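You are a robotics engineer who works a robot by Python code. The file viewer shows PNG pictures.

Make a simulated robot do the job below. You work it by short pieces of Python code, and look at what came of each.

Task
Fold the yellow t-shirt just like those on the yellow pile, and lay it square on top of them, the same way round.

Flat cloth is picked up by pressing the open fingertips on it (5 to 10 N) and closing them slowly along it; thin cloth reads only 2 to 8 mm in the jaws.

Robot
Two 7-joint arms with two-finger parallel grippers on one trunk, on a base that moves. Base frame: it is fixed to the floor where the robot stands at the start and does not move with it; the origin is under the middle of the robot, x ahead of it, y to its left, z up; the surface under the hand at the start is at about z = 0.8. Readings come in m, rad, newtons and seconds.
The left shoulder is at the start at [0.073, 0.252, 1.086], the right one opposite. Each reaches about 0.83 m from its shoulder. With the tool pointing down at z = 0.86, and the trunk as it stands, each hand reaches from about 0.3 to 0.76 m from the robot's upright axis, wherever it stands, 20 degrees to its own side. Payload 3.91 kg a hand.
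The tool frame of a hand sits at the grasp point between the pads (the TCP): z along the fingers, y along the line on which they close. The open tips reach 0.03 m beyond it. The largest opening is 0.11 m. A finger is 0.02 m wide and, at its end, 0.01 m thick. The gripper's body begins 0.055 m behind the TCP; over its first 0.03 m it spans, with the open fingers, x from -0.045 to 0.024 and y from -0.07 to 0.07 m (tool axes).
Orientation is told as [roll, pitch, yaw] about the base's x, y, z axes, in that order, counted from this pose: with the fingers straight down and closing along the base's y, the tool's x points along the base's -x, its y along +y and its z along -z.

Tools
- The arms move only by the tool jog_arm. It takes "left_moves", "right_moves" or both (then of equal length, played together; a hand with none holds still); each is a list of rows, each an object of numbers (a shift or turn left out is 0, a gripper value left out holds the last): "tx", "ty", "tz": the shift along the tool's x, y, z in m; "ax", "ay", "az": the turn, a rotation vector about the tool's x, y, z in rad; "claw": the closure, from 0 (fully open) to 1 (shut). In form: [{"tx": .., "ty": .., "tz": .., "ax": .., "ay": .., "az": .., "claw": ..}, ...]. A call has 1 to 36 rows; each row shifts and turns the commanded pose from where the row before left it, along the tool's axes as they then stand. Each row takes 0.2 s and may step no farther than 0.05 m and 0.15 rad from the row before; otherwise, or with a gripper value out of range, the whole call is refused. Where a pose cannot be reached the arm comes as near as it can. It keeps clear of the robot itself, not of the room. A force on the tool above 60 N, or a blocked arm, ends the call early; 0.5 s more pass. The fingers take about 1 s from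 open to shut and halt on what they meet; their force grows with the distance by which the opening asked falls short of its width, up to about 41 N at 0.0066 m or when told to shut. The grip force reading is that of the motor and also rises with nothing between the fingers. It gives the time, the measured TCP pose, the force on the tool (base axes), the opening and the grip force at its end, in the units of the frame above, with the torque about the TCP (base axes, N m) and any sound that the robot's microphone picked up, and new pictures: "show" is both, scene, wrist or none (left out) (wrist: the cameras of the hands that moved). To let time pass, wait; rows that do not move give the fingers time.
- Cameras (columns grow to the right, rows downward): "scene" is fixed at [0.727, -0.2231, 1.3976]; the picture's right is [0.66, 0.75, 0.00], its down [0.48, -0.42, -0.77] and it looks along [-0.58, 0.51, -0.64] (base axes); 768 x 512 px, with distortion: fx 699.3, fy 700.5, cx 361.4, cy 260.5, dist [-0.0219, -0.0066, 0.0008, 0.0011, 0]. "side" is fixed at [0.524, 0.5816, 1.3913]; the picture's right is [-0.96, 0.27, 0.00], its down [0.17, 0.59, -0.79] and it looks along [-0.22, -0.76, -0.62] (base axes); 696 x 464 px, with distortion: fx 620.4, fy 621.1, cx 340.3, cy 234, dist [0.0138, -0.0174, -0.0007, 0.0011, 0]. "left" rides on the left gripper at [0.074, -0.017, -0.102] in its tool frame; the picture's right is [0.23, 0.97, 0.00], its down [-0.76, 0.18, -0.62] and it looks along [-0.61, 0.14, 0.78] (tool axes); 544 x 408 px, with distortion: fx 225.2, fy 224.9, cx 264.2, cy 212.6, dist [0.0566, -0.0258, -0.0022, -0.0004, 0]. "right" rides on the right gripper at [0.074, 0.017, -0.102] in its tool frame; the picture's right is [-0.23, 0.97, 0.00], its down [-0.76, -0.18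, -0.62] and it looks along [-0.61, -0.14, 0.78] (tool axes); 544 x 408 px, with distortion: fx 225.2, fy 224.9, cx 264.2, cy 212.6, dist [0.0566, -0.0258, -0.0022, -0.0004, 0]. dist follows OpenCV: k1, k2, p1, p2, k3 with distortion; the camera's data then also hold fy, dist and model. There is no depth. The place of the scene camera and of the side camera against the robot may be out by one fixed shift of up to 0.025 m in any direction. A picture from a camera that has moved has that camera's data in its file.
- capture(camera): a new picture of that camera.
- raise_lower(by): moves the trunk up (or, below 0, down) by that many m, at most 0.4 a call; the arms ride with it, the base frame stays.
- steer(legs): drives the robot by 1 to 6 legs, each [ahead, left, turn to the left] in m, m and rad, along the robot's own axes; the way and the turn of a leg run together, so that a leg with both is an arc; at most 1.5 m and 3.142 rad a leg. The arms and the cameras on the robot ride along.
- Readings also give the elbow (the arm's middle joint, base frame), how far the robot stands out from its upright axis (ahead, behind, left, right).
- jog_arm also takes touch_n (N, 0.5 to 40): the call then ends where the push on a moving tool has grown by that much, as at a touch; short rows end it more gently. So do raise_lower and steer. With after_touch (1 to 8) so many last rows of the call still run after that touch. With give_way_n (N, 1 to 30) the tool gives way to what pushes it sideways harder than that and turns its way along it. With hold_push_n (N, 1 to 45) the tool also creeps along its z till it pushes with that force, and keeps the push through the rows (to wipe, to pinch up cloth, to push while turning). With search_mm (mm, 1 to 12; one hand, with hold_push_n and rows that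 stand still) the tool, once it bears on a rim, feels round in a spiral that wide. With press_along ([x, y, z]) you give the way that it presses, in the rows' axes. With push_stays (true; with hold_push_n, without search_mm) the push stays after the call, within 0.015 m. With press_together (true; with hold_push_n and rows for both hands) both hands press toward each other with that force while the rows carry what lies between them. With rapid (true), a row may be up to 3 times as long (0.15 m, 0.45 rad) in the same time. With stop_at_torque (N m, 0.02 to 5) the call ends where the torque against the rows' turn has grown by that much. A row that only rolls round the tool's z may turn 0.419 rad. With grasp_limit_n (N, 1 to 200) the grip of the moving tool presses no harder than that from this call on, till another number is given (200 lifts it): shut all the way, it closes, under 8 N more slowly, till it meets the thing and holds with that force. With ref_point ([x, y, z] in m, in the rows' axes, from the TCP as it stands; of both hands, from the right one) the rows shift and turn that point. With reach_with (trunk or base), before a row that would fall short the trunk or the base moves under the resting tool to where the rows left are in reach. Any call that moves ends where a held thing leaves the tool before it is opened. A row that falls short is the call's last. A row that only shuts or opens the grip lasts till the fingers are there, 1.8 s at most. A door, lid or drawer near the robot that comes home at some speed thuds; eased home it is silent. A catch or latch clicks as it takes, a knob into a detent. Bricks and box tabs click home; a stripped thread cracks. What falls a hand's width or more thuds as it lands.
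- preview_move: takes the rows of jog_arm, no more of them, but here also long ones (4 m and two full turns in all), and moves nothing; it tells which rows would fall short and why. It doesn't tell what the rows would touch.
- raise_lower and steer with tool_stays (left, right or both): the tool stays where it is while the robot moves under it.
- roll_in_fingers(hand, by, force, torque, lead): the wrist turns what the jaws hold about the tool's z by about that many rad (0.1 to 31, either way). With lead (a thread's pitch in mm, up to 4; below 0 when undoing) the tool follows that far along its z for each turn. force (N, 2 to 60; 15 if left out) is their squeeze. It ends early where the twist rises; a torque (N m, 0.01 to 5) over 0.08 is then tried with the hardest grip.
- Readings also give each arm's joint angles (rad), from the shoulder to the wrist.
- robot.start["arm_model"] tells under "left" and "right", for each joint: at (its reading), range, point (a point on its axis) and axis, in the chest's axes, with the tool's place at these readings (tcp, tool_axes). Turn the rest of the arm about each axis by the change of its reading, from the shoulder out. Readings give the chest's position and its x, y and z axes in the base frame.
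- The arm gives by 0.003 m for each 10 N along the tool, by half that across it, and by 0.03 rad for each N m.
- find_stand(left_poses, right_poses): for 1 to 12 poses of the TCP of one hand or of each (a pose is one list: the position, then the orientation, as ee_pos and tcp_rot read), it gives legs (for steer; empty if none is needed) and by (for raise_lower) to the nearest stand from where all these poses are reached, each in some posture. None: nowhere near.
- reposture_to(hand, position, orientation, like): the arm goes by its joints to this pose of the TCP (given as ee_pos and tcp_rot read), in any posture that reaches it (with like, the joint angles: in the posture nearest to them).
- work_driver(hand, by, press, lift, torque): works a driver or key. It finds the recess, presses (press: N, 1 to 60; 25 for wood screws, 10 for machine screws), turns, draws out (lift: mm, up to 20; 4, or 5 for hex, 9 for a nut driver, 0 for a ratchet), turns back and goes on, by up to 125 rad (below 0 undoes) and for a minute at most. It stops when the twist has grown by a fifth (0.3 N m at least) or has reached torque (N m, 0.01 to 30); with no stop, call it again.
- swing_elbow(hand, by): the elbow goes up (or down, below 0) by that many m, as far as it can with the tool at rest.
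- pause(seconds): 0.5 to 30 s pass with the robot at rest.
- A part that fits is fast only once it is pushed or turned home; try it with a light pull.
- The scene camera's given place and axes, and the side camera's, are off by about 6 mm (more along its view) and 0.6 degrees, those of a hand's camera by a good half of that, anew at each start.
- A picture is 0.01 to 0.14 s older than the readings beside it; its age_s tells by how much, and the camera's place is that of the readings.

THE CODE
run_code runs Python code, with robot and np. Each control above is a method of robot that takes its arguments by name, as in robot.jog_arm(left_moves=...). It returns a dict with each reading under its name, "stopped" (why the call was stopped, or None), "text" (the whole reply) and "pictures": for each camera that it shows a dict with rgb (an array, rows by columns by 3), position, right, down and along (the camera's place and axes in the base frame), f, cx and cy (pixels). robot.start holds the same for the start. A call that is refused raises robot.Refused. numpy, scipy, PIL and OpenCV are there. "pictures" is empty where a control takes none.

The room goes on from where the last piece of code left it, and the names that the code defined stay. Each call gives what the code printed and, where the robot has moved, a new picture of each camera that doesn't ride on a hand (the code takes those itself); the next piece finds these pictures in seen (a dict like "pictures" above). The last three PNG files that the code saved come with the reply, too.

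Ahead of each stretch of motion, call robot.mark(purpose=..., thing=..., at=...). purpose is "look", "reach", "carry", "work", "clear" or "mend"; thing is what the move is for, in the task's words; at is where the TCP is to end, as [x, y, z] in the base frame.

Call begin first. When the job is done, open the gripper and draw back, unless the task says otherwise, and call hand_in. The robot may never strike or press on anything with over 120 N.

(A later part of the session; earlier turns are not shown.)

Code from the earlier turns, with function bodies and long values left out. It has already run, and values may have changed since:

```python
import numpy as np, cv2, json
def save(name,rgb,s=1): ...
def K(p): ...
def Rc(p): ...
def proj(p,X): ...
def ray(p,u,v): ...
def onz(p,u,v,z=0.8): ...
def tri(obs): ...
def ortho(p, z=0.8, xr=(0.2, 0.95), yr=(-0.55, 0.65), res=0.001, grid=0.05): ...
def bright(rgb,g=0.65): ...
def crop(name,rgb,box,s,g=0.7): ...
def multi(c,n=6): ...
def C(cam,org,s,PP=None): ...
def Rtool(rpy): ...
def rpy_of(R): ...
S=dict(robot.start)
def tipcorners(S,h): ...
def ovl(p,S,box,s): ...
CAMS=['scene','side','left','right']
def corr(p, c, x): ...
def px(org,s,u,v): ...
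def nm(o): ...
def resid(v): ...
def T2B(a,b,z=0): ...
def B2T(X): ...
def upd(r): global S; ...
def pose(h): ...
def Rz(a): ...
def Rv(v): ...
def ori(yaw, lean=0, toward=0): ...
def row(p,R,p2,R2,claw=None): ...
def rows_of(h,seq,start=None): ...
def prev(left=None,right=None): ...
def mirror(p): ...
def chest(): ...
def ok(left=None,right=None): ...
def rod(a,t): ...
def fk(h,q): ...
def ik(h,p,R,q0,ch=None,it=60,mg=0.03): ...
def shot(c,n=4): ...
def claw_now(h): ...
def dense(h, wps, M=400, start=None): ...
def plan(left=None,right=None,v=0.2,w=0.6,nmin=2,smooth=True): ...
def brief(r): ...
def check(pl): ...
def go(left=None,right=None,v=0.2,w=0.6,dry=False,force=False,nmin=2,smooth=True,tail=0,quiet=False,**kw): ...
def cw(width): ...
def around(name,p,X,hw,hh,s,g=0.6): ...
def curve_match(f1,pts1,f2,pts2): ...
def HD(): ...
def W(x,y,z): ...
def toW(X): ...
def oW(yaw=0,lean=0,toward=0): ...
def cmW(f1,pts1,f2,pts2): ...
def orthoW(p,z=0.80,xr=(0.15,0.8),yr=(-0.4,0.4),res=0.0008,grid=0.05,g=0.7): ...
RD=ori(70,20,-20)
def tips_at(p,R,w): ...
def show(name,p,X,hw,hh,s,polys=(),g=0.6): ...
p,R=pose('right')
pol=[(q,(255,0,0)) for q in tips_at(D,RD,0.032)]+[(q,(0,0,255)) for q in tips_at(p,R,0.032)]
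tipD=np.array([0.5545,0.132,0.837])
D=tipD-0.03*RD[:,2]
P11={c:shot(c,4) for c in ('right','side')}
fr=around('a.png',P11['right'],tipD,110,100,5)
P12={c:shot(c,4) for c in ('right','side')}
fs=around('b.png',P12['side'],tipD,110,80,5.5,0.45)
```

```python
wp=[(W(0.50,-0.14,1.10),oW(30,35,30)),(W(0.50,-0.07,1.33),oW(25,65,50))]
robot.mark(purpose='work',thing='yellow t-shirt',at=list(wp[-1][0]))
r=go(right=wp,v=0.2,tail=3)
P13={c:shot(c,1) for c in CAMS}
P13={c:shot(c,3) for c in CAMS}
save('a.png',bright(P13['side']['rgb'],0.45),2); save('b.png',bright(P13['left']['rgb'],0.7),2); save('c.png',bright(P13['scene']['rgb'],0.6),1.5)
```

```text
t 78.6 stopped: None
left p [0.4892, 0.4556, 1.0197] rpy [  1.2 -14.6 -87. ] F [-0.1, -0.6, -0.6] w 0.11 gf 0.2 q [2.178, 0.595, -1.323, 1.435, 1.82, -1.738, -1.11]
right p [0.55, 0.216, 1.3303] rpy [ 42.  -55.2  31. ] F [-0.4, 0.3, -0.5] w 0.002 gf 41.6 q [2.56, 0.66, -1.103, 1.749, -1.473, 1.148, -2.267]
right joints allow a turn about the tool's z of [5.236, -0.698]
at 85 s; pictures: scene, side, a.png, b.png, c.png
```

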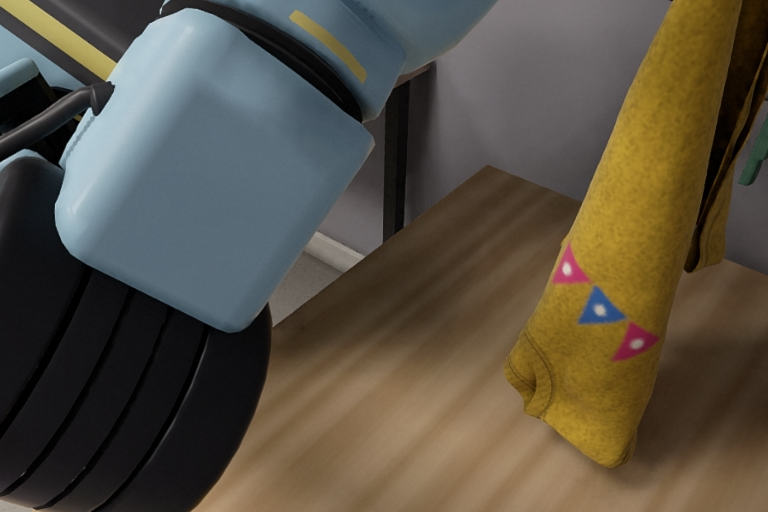

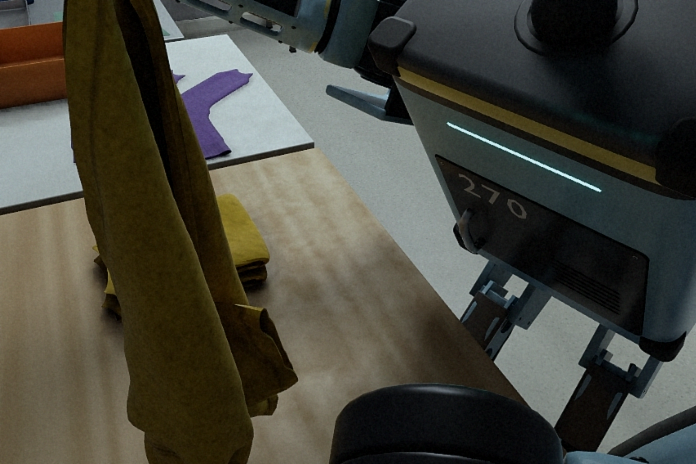

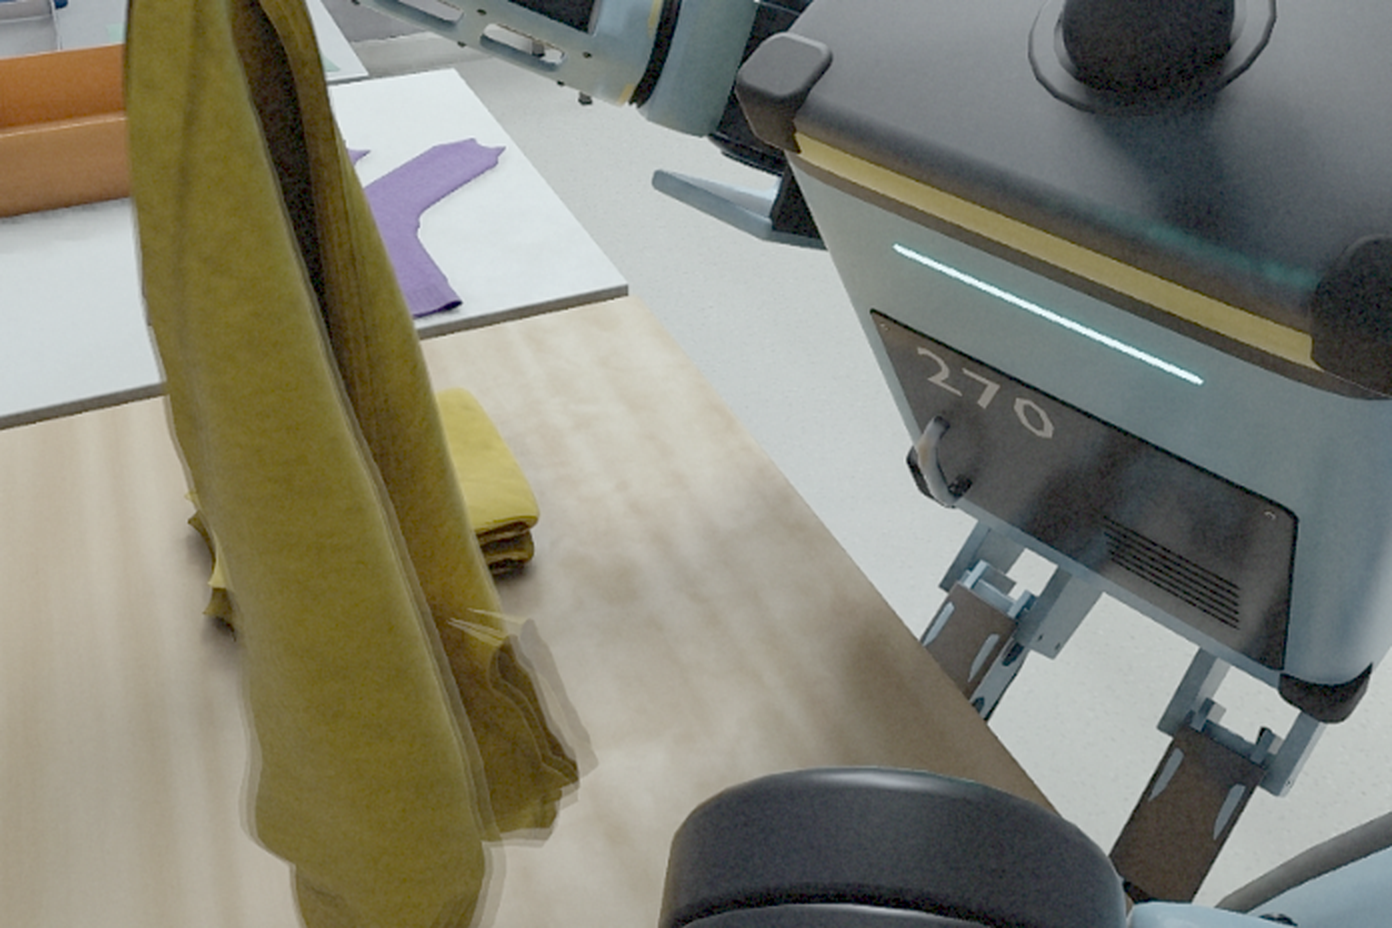

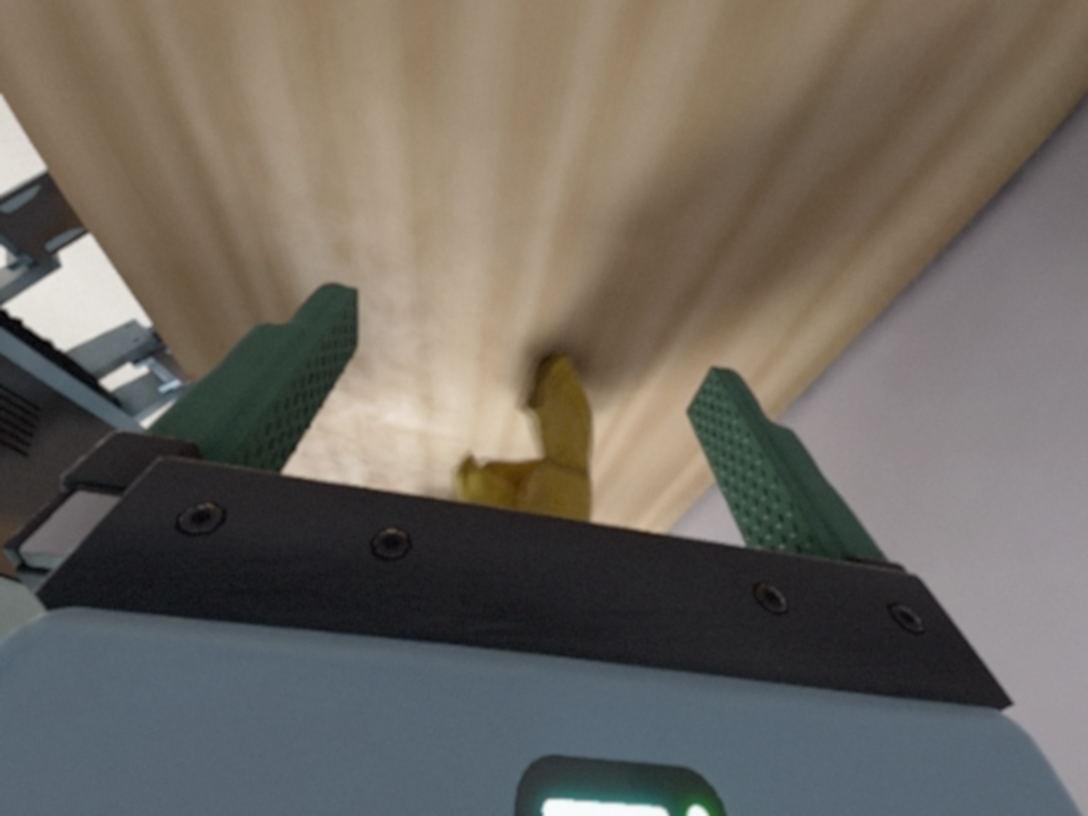

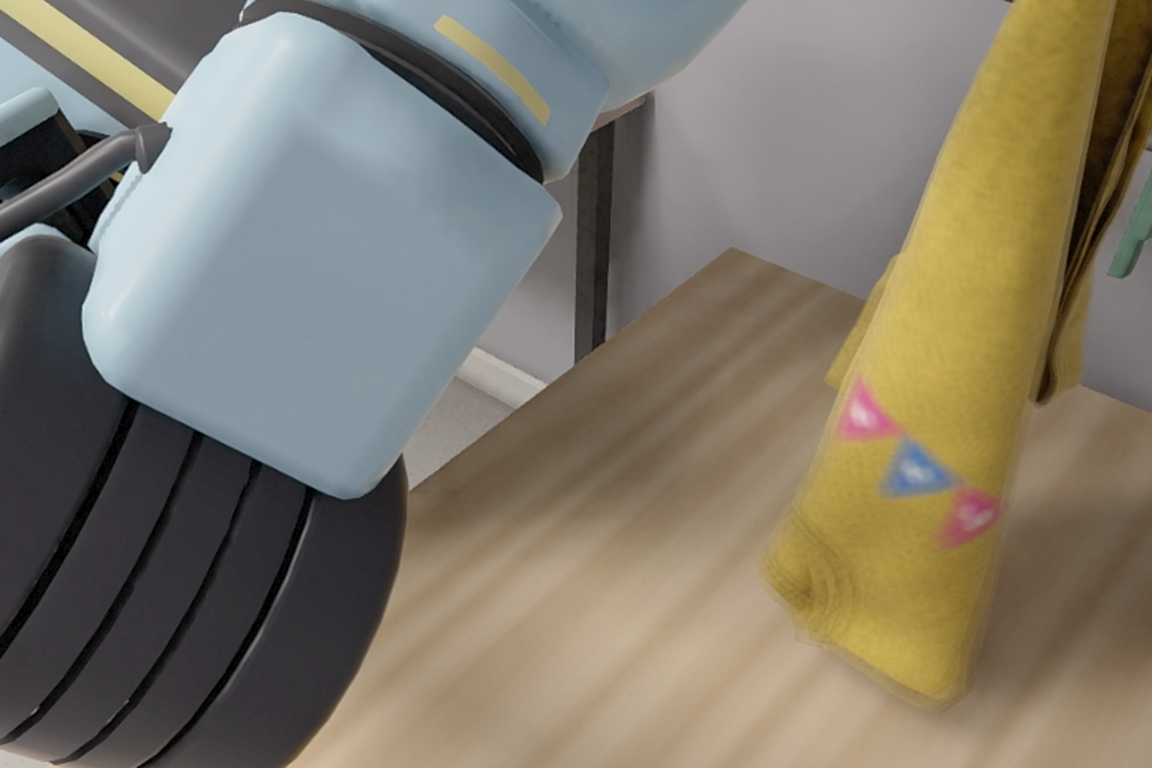

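```python
P13={c:shot(c,1) for c in ('scene','side')}
crop('a.png',P13['scene']['rgb'],(620,0,768,320),3.5,0.5); crop('b.png',P13['side']['rgb'],(40,0,320,464),2.4,0.4)
for z in(0.98,1.0,1.02,1.04,1.06,1.08):
    X=onz(P13['scene'],690,271,z); Y=onz(P13['scene'],722,260,z); print(X,toW(X),proj(P13['side'],X),Y,proj(P13['side'],Y))
print(S['time'])
```

```text
[0.5754 0.2976 0.98  ] [ 0.5607 -0.0104  0.98  ] [[172.25   448.4517]] [0.5871 0.3331 0.98  ] [[157.5558 497.8418]]
[0.5832 0.2712 1.    ] [ 0.555  -0.0373  1.    ] [[154.8619 403.9751]] [0.5944 0.3049 1.    ] [[139.9899 447.0844]]
[0.591  0.2449 1.02  ] [ 0.5494 -0.0642  1.02  ] [[137.9327 360.6951]] [0.6016 0.2768 1.02  ] [[123.0467 398.1215]]
[0.5988 0.2186 1.04  ] [ 0.5437 -0.091   1.04  ] [[121.437  318.5567]] [0.6088 0.2487 1.04  ] [[106.6824 350.8592]]
[0.6066 0.1923 1.06  ] [ 0.538  -0.1179  1.06  ] [[105.353  277.5049]] [0.616  0.2206 1.06  ] [[ 90.8594 305.2019]]
[0.6144 0.166  1.08  ] [ 0.5324 -0.1448  1.08  ] [[ 89.6626 237.4878]] [0.6232 0.1925 1.08  ] [[ 75.5465 261.0579]]
78.6
at 86 s; pictures: a.png, b.png
```

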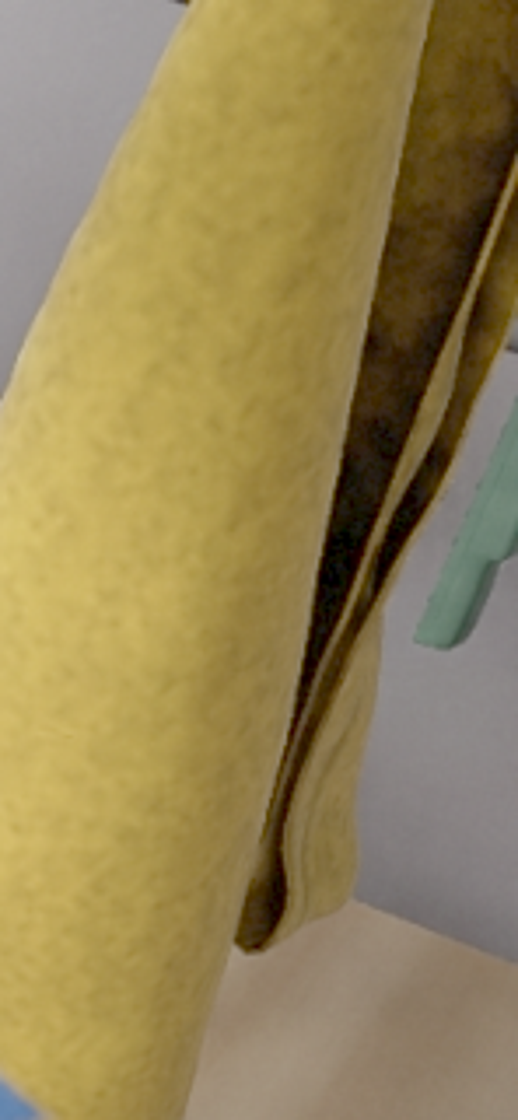

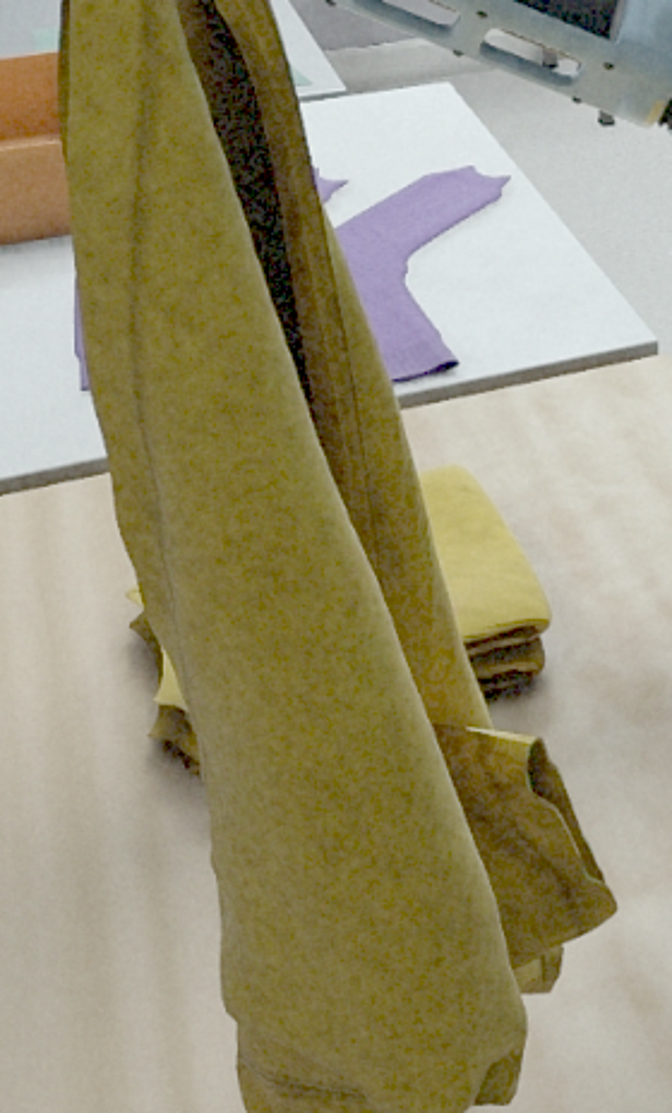

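```python
wp=[(W(0.65,0.0,1.315),oW(22,65,45)),(W(0.62,-0.02,1.20),oW(22,55,45)),(W(0.50,-0.09,1.04),oW(22,30,45)),(W(0.36,-0.165,0.91),oW(22,5,45))]
robot.mark(purpose='work',thing='yellow t-shirt',at=list(wp[-1][0]))
r=go(right=wp,v=0.16,tail=1)
P14={c:shot(c,3) for c in CAMS}
around('a.png',P14['left'],W(0.56,-0.04,0.82),150,110,4); save('b.png',bright(P14['right']['rgb'],0.7),2)
```

```text
t 91.4 stopped: None
left p [0.4892, 0.4559, 1.0196] rpy [  1.2 -14.7 -87. ] F [0.3, -0.7, -0.6] w 0.11 gf 0.1 q [2.182, 0.595, -1.321, 1.435, 1.822, -1.74, -1.108]
right p [0.4719, 0.0675, 0.9093] rpy [ 2.1 -4.5 50.1] F [0.0, 0.4, 0.0] w 0.002 gf 40.9 q [2.234, 0.85, -1.653, 2.402, -1.564, 1.454, -1.969]
right joints allow a turn about the tool's z of [4.887, -1.047]
a.png org (146, 81) s 4
at 91 s; pictures: scene, side, a.png, b.png
```

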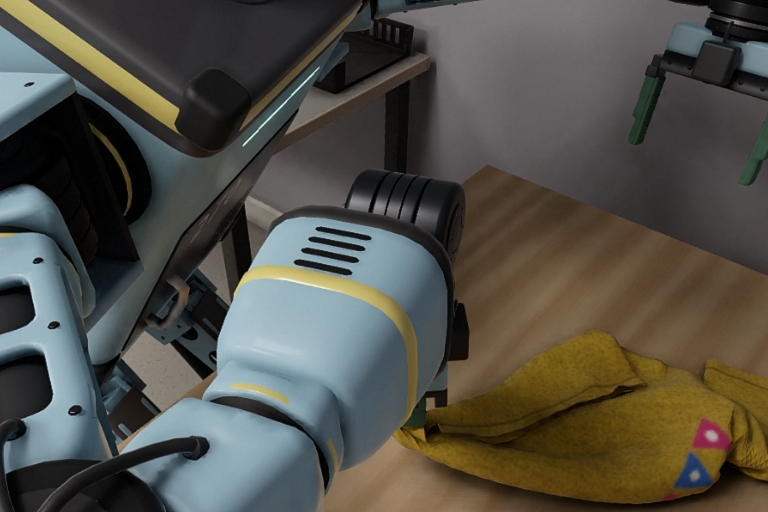

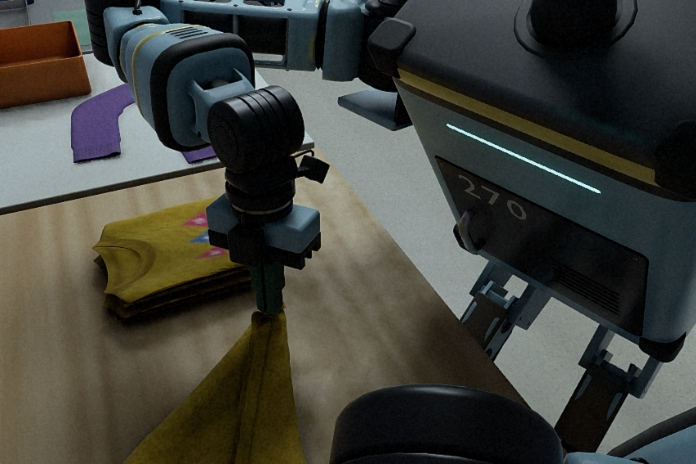

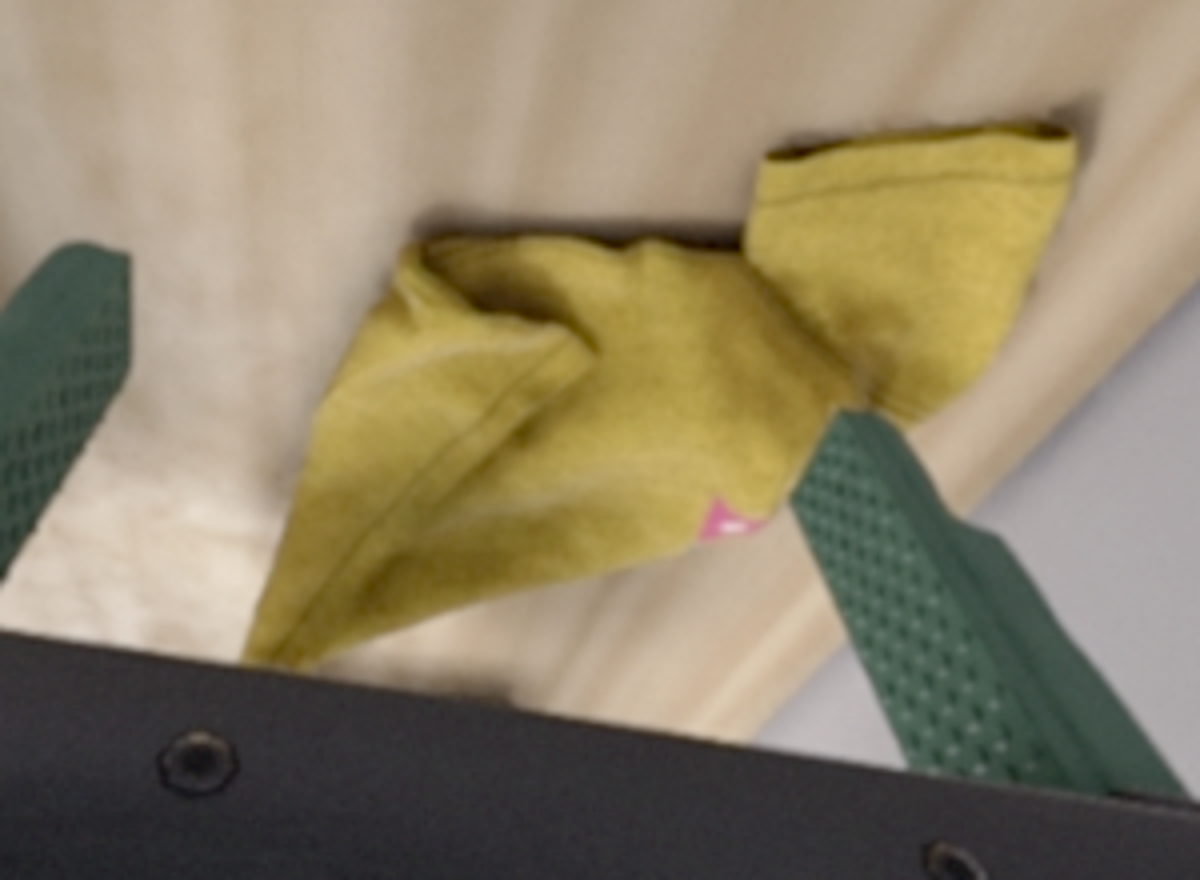

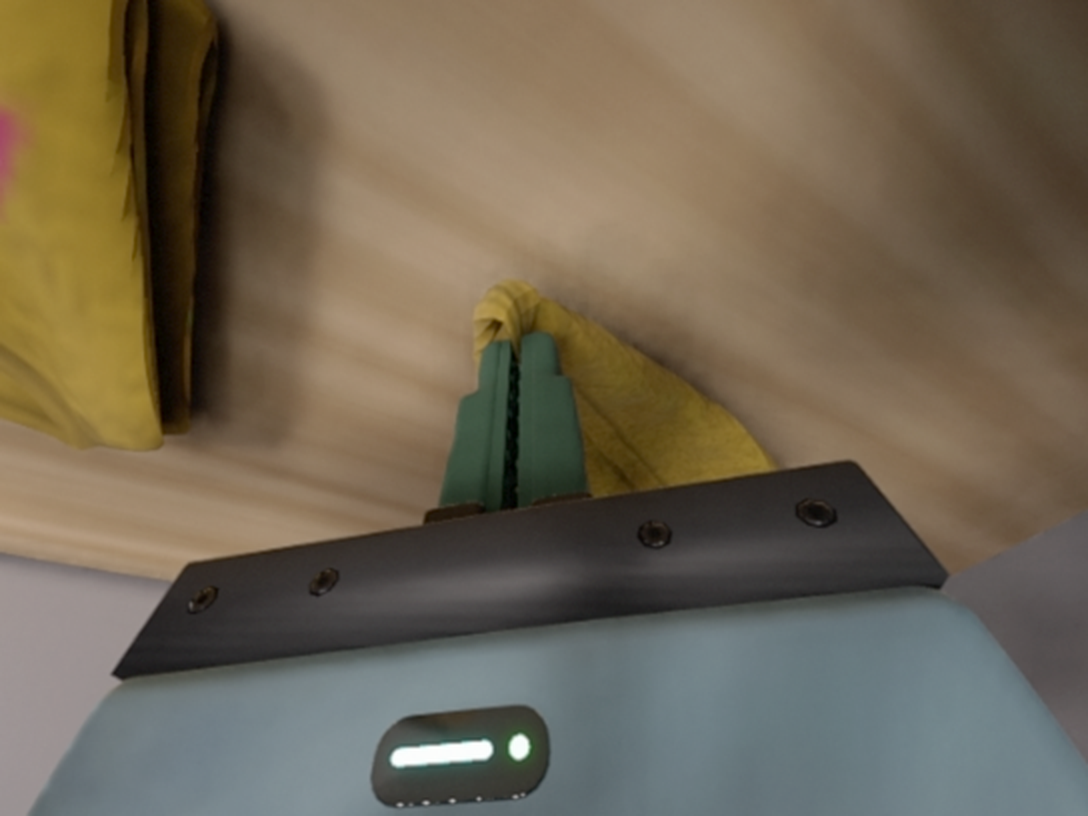

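```python
P14={c:shot(c,6) for c in ('left','scene')}
crop('a.png',P14['left']['rgb'],(230,125,350,225),10,0.6); crop('b.png',P14['scene']['rgb'],(520,315,700,445),6.5,0.55)
```

```text
at 91 s; pictures: a.png, b.png
```

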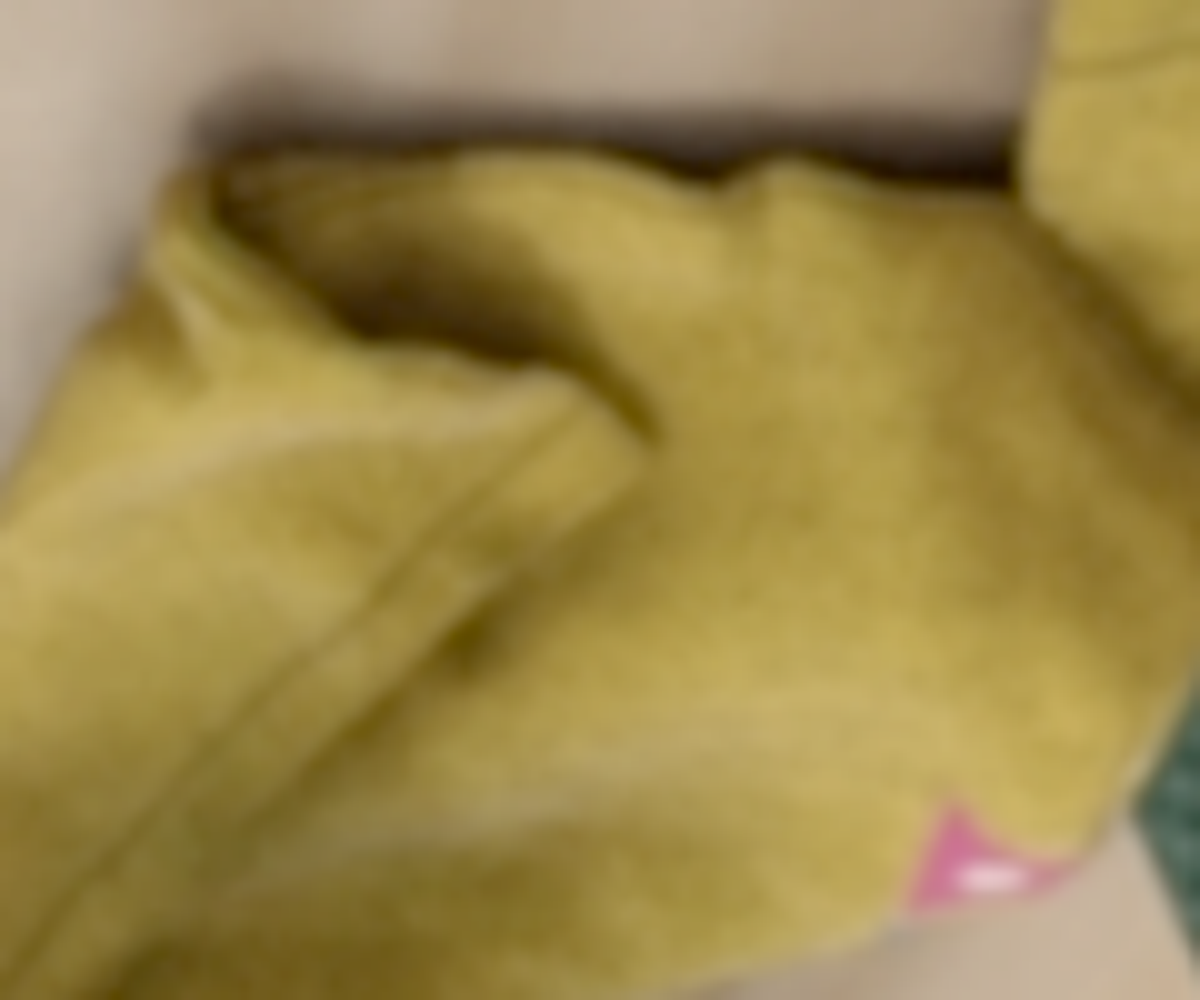

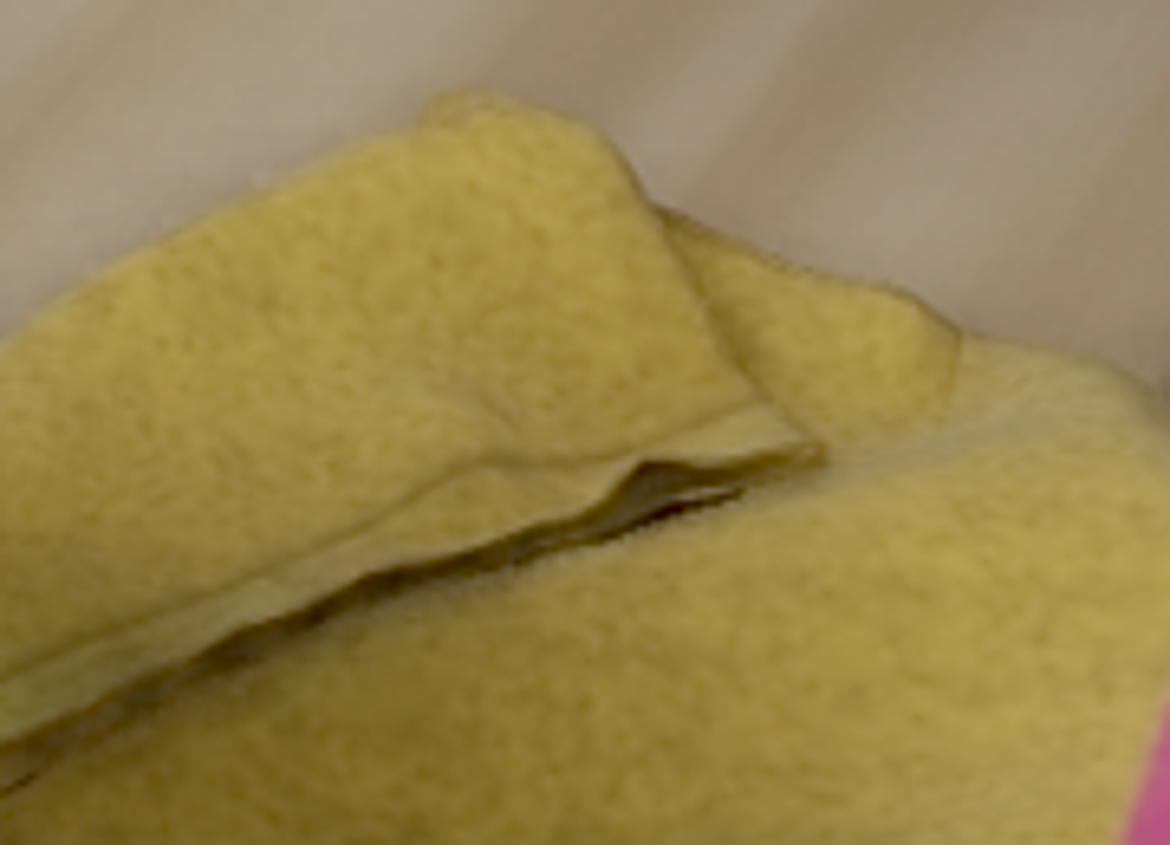

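```python
fl=C('left',(230,125),10,P14); fe=C('scene',(520,315),6.5,P14)
for n,o in[('C',[fl(650,450),fe(825,452)]),('stitch',[fl(585,392),fe(765,402)]),('pink',[fl(990,878),(P14['scene'],711,436)])]:
    X,e=tri(o); print(n,toW(X),e)
print('seam');cmW(fe,[(740,370),(700,300),(655,205),(600,135),(480,92)],fl,[(650,450),(560,372),(450,350),(360,335),(290,270),(220,215),(200,175)])
print('hem');cmW(fe,[(740,462),(650,462),(590,505),(480,545),(370,575)],fl,[(650,455),(560,535),(470,610),(340,735),(240,830)])
print('lower seam');cmW(fe,[(700,228),(800,268),(900,290),(960,335),(1090,360)],fl,[(230,170),(400,150),(560,150),(700,190),(790,165),(900,195),(1010,200)])
save('a.png',orthoW(P14['left'],0.83,(0.44,0.72),(-0.14,0.14),0.0003,0.02))
```

```text
C [0.5628 0.0056 0.8133] [0.0011 0.0011]
stitch [0.5537 0.0168 0.81  ] [0.0012 0.0012]
pink [ 0.6137 -0.0737  0.8487] [0.0014 0.0014]
seam
(740, 370) [0.5504 0.0212 0.8112] [0. 0.] [568. 379.]
(700, 300) [0.5424 0.0302 0.8159] [0. 0.] [510. 362.]
(655, 205) [0.5326 0.0416 0.8238] [0.0001 0.0001] [434. 347.]
(600, 135) [0.5222 0.0506 0.8281] [0. 0.] [354. 329.]
(480, 92) [0.5035 0.0685 0.815 ] [0. 0.] [208. 192.]
hem
(740, 462) [ 0.5509 -0.0032  0.8154] [0.0001 0.0001] [592. 507.]
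(650, 462) [ 0.5366 -0.012   0.8197] [0.0001 0.0001] [515. 572.]
(590, 505) [ 0.5287 -0.0214  0.8168] [0.0001 0.0001] [479. 602.]
(480, 545) [ 0.5126 -0.0363  0.8179] [0.0002 0.0002] [404. 673.]
(370, 575) [ 0.497  -0.0498  0.8199] [0.0001 0.0001] [337. 738.]
lower seam
(700, 228) [0.5432 0.0602 0.8034] [0.0003 0.0003] [482. 150.]
(800, 268) [0.5601 0.0554 0.8041] [0.0001 0.0001] [602. 162.]
(900, 290) [0.5753 0.0512 0.8084] [0. 0.] [708. 188.]
(960, 335) [0.5861 0.049  0.8036] [0.0002 0.0002] [779. 168.]
(1090, 360) [0.6053 0.0446 0.8091] [0.0001 0.0001] [917. 196.]
at 91 s; pictures: a.png
```

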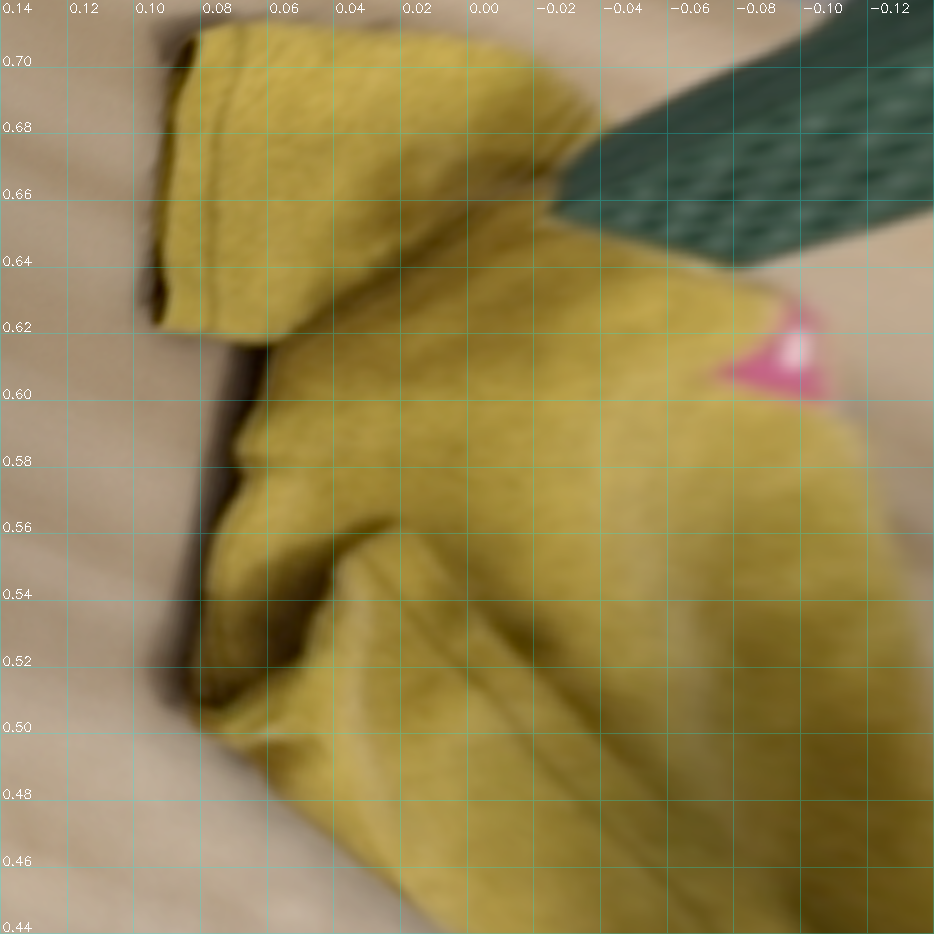

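```python
RC=oW(-47,10,-137); tipC=W(0.542,0.021,0.808); Cp=tipC-0.03*RC[:,2]
robot.mark(purpose='reach',thing='other hem corner of the yellow t-shirt',at=list(Cp))
r=go(left=[(Cp+[0,0,0.04],RC,cw(0.036))],v=0.18)
P15={c:shot(c,4) for c in ('left','scene')}
p,R=pose('left')
pol=[(q,(255,0,0)) for q in tips_at(Cp,RC,0.036)]+[(q,(0,0,255)) for q in tips_at(p,R,0.036)]
fl=show('a.png',P15['left'],tipC,110,100,5,pol); fe=show('b.png',P15['scene'],tipC,90,75,6,pol,0.55)
```

```text
t 94.4 stopped: None
left p [0.5465, 0.321, 0.8776] rpy [ -9.6   0.  -18.3] F [0.2, -0.4, -0.2] w 0.036 gf 0.2 q [2.042, 0.243, -1.539, 1.33, 1.669, -1.527, 0.265]
right p [0.472, 0.0676, 0.9096] rpy [ 2.1 -4.6 50.1] F [0.1, 0.0, 0.2] w 0.002 gf 41.1 q [2.229, 0.85, -1.656, 2.402, -1.571, 1.45, -1.969]
left joints allow a turn about the tool's z of [3.142, -2.793]
at 94 s; pictures: scene, side, a.png, b.png
```

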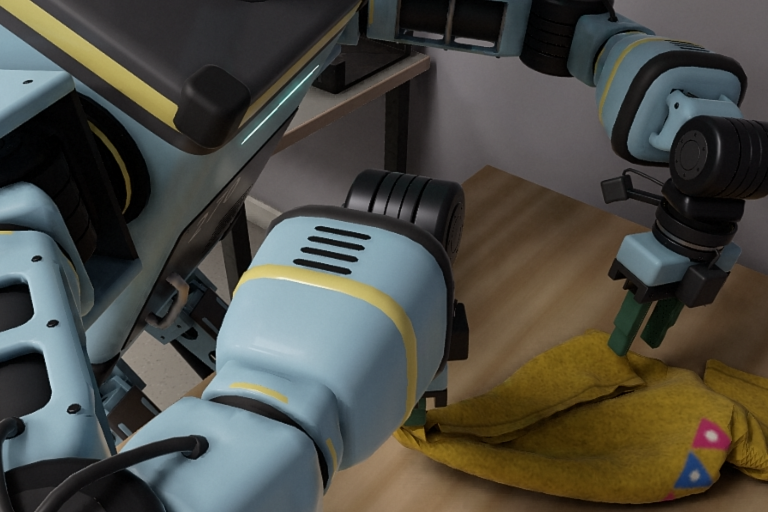

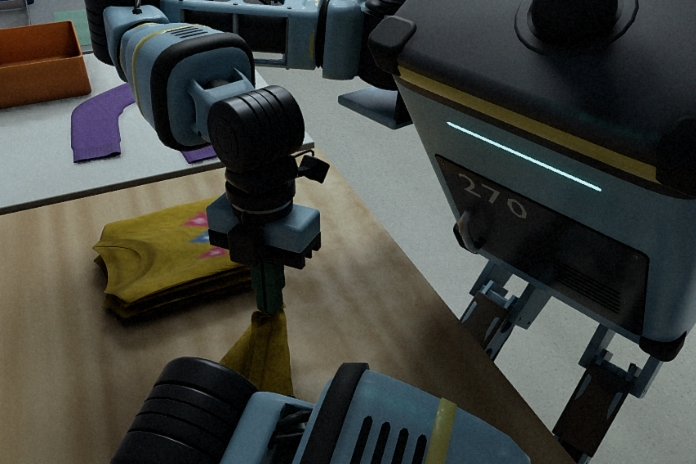

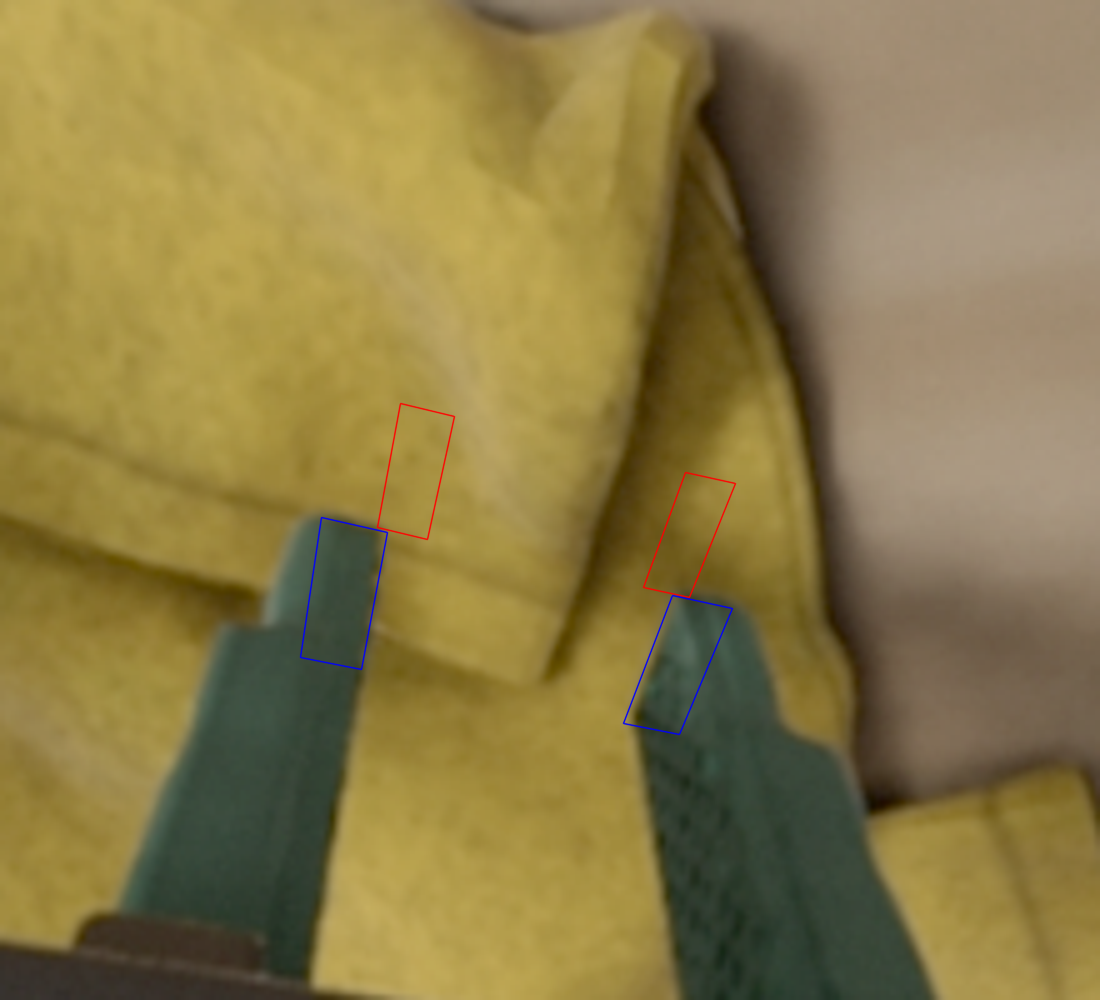

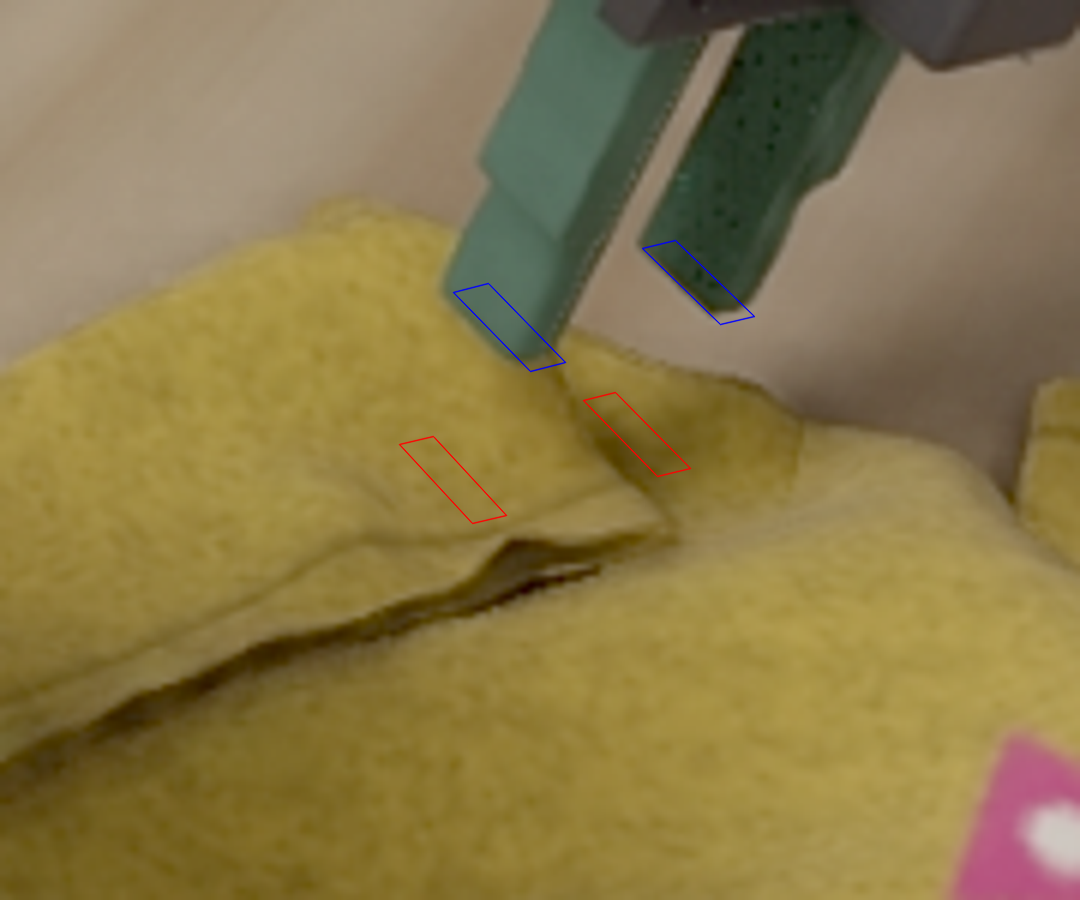

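```python
Cp=Cp-0.005*RC[:,0]+0.001*RC[:,1]
r=go(left=[(Cp+[0,0,0.015],RC),(Cp+[0,0,0.0005],RC)],v=0.05)
P15={c:shot(c,4) for c in ('left','scene')}
fl=show('a.png',P15['left'],tipC,110,100,5); fe=show('b.png',P15['scene'],tipC,90,75,6,g=0.55)
```

```text
t 96.2 stopped: None
left p [0.5509, 0.3208, 0.8379] rpy [-10.5  -0.3 -18.4] F [0.1, -0.2, -0.2] w 0.036 gf 0.0 q [1.991, 0.227, -1.583, 1.285, 1.651, -1.456, 0.227]
right p [0.472, 0.0676, 0.9096] rpy [ 2.1 -4.6 50.1] F [-0.2, 0.4, 0.0] w 0.002 gf 41.5 q [2.229, 0.85, -1.656, 2.402, -1.569, 1.45, -1.969]
left joints allow a turn about the tool's z of [3.142, -2.793]
at 96 s; pictures: scene, side, a.png, b.png
```

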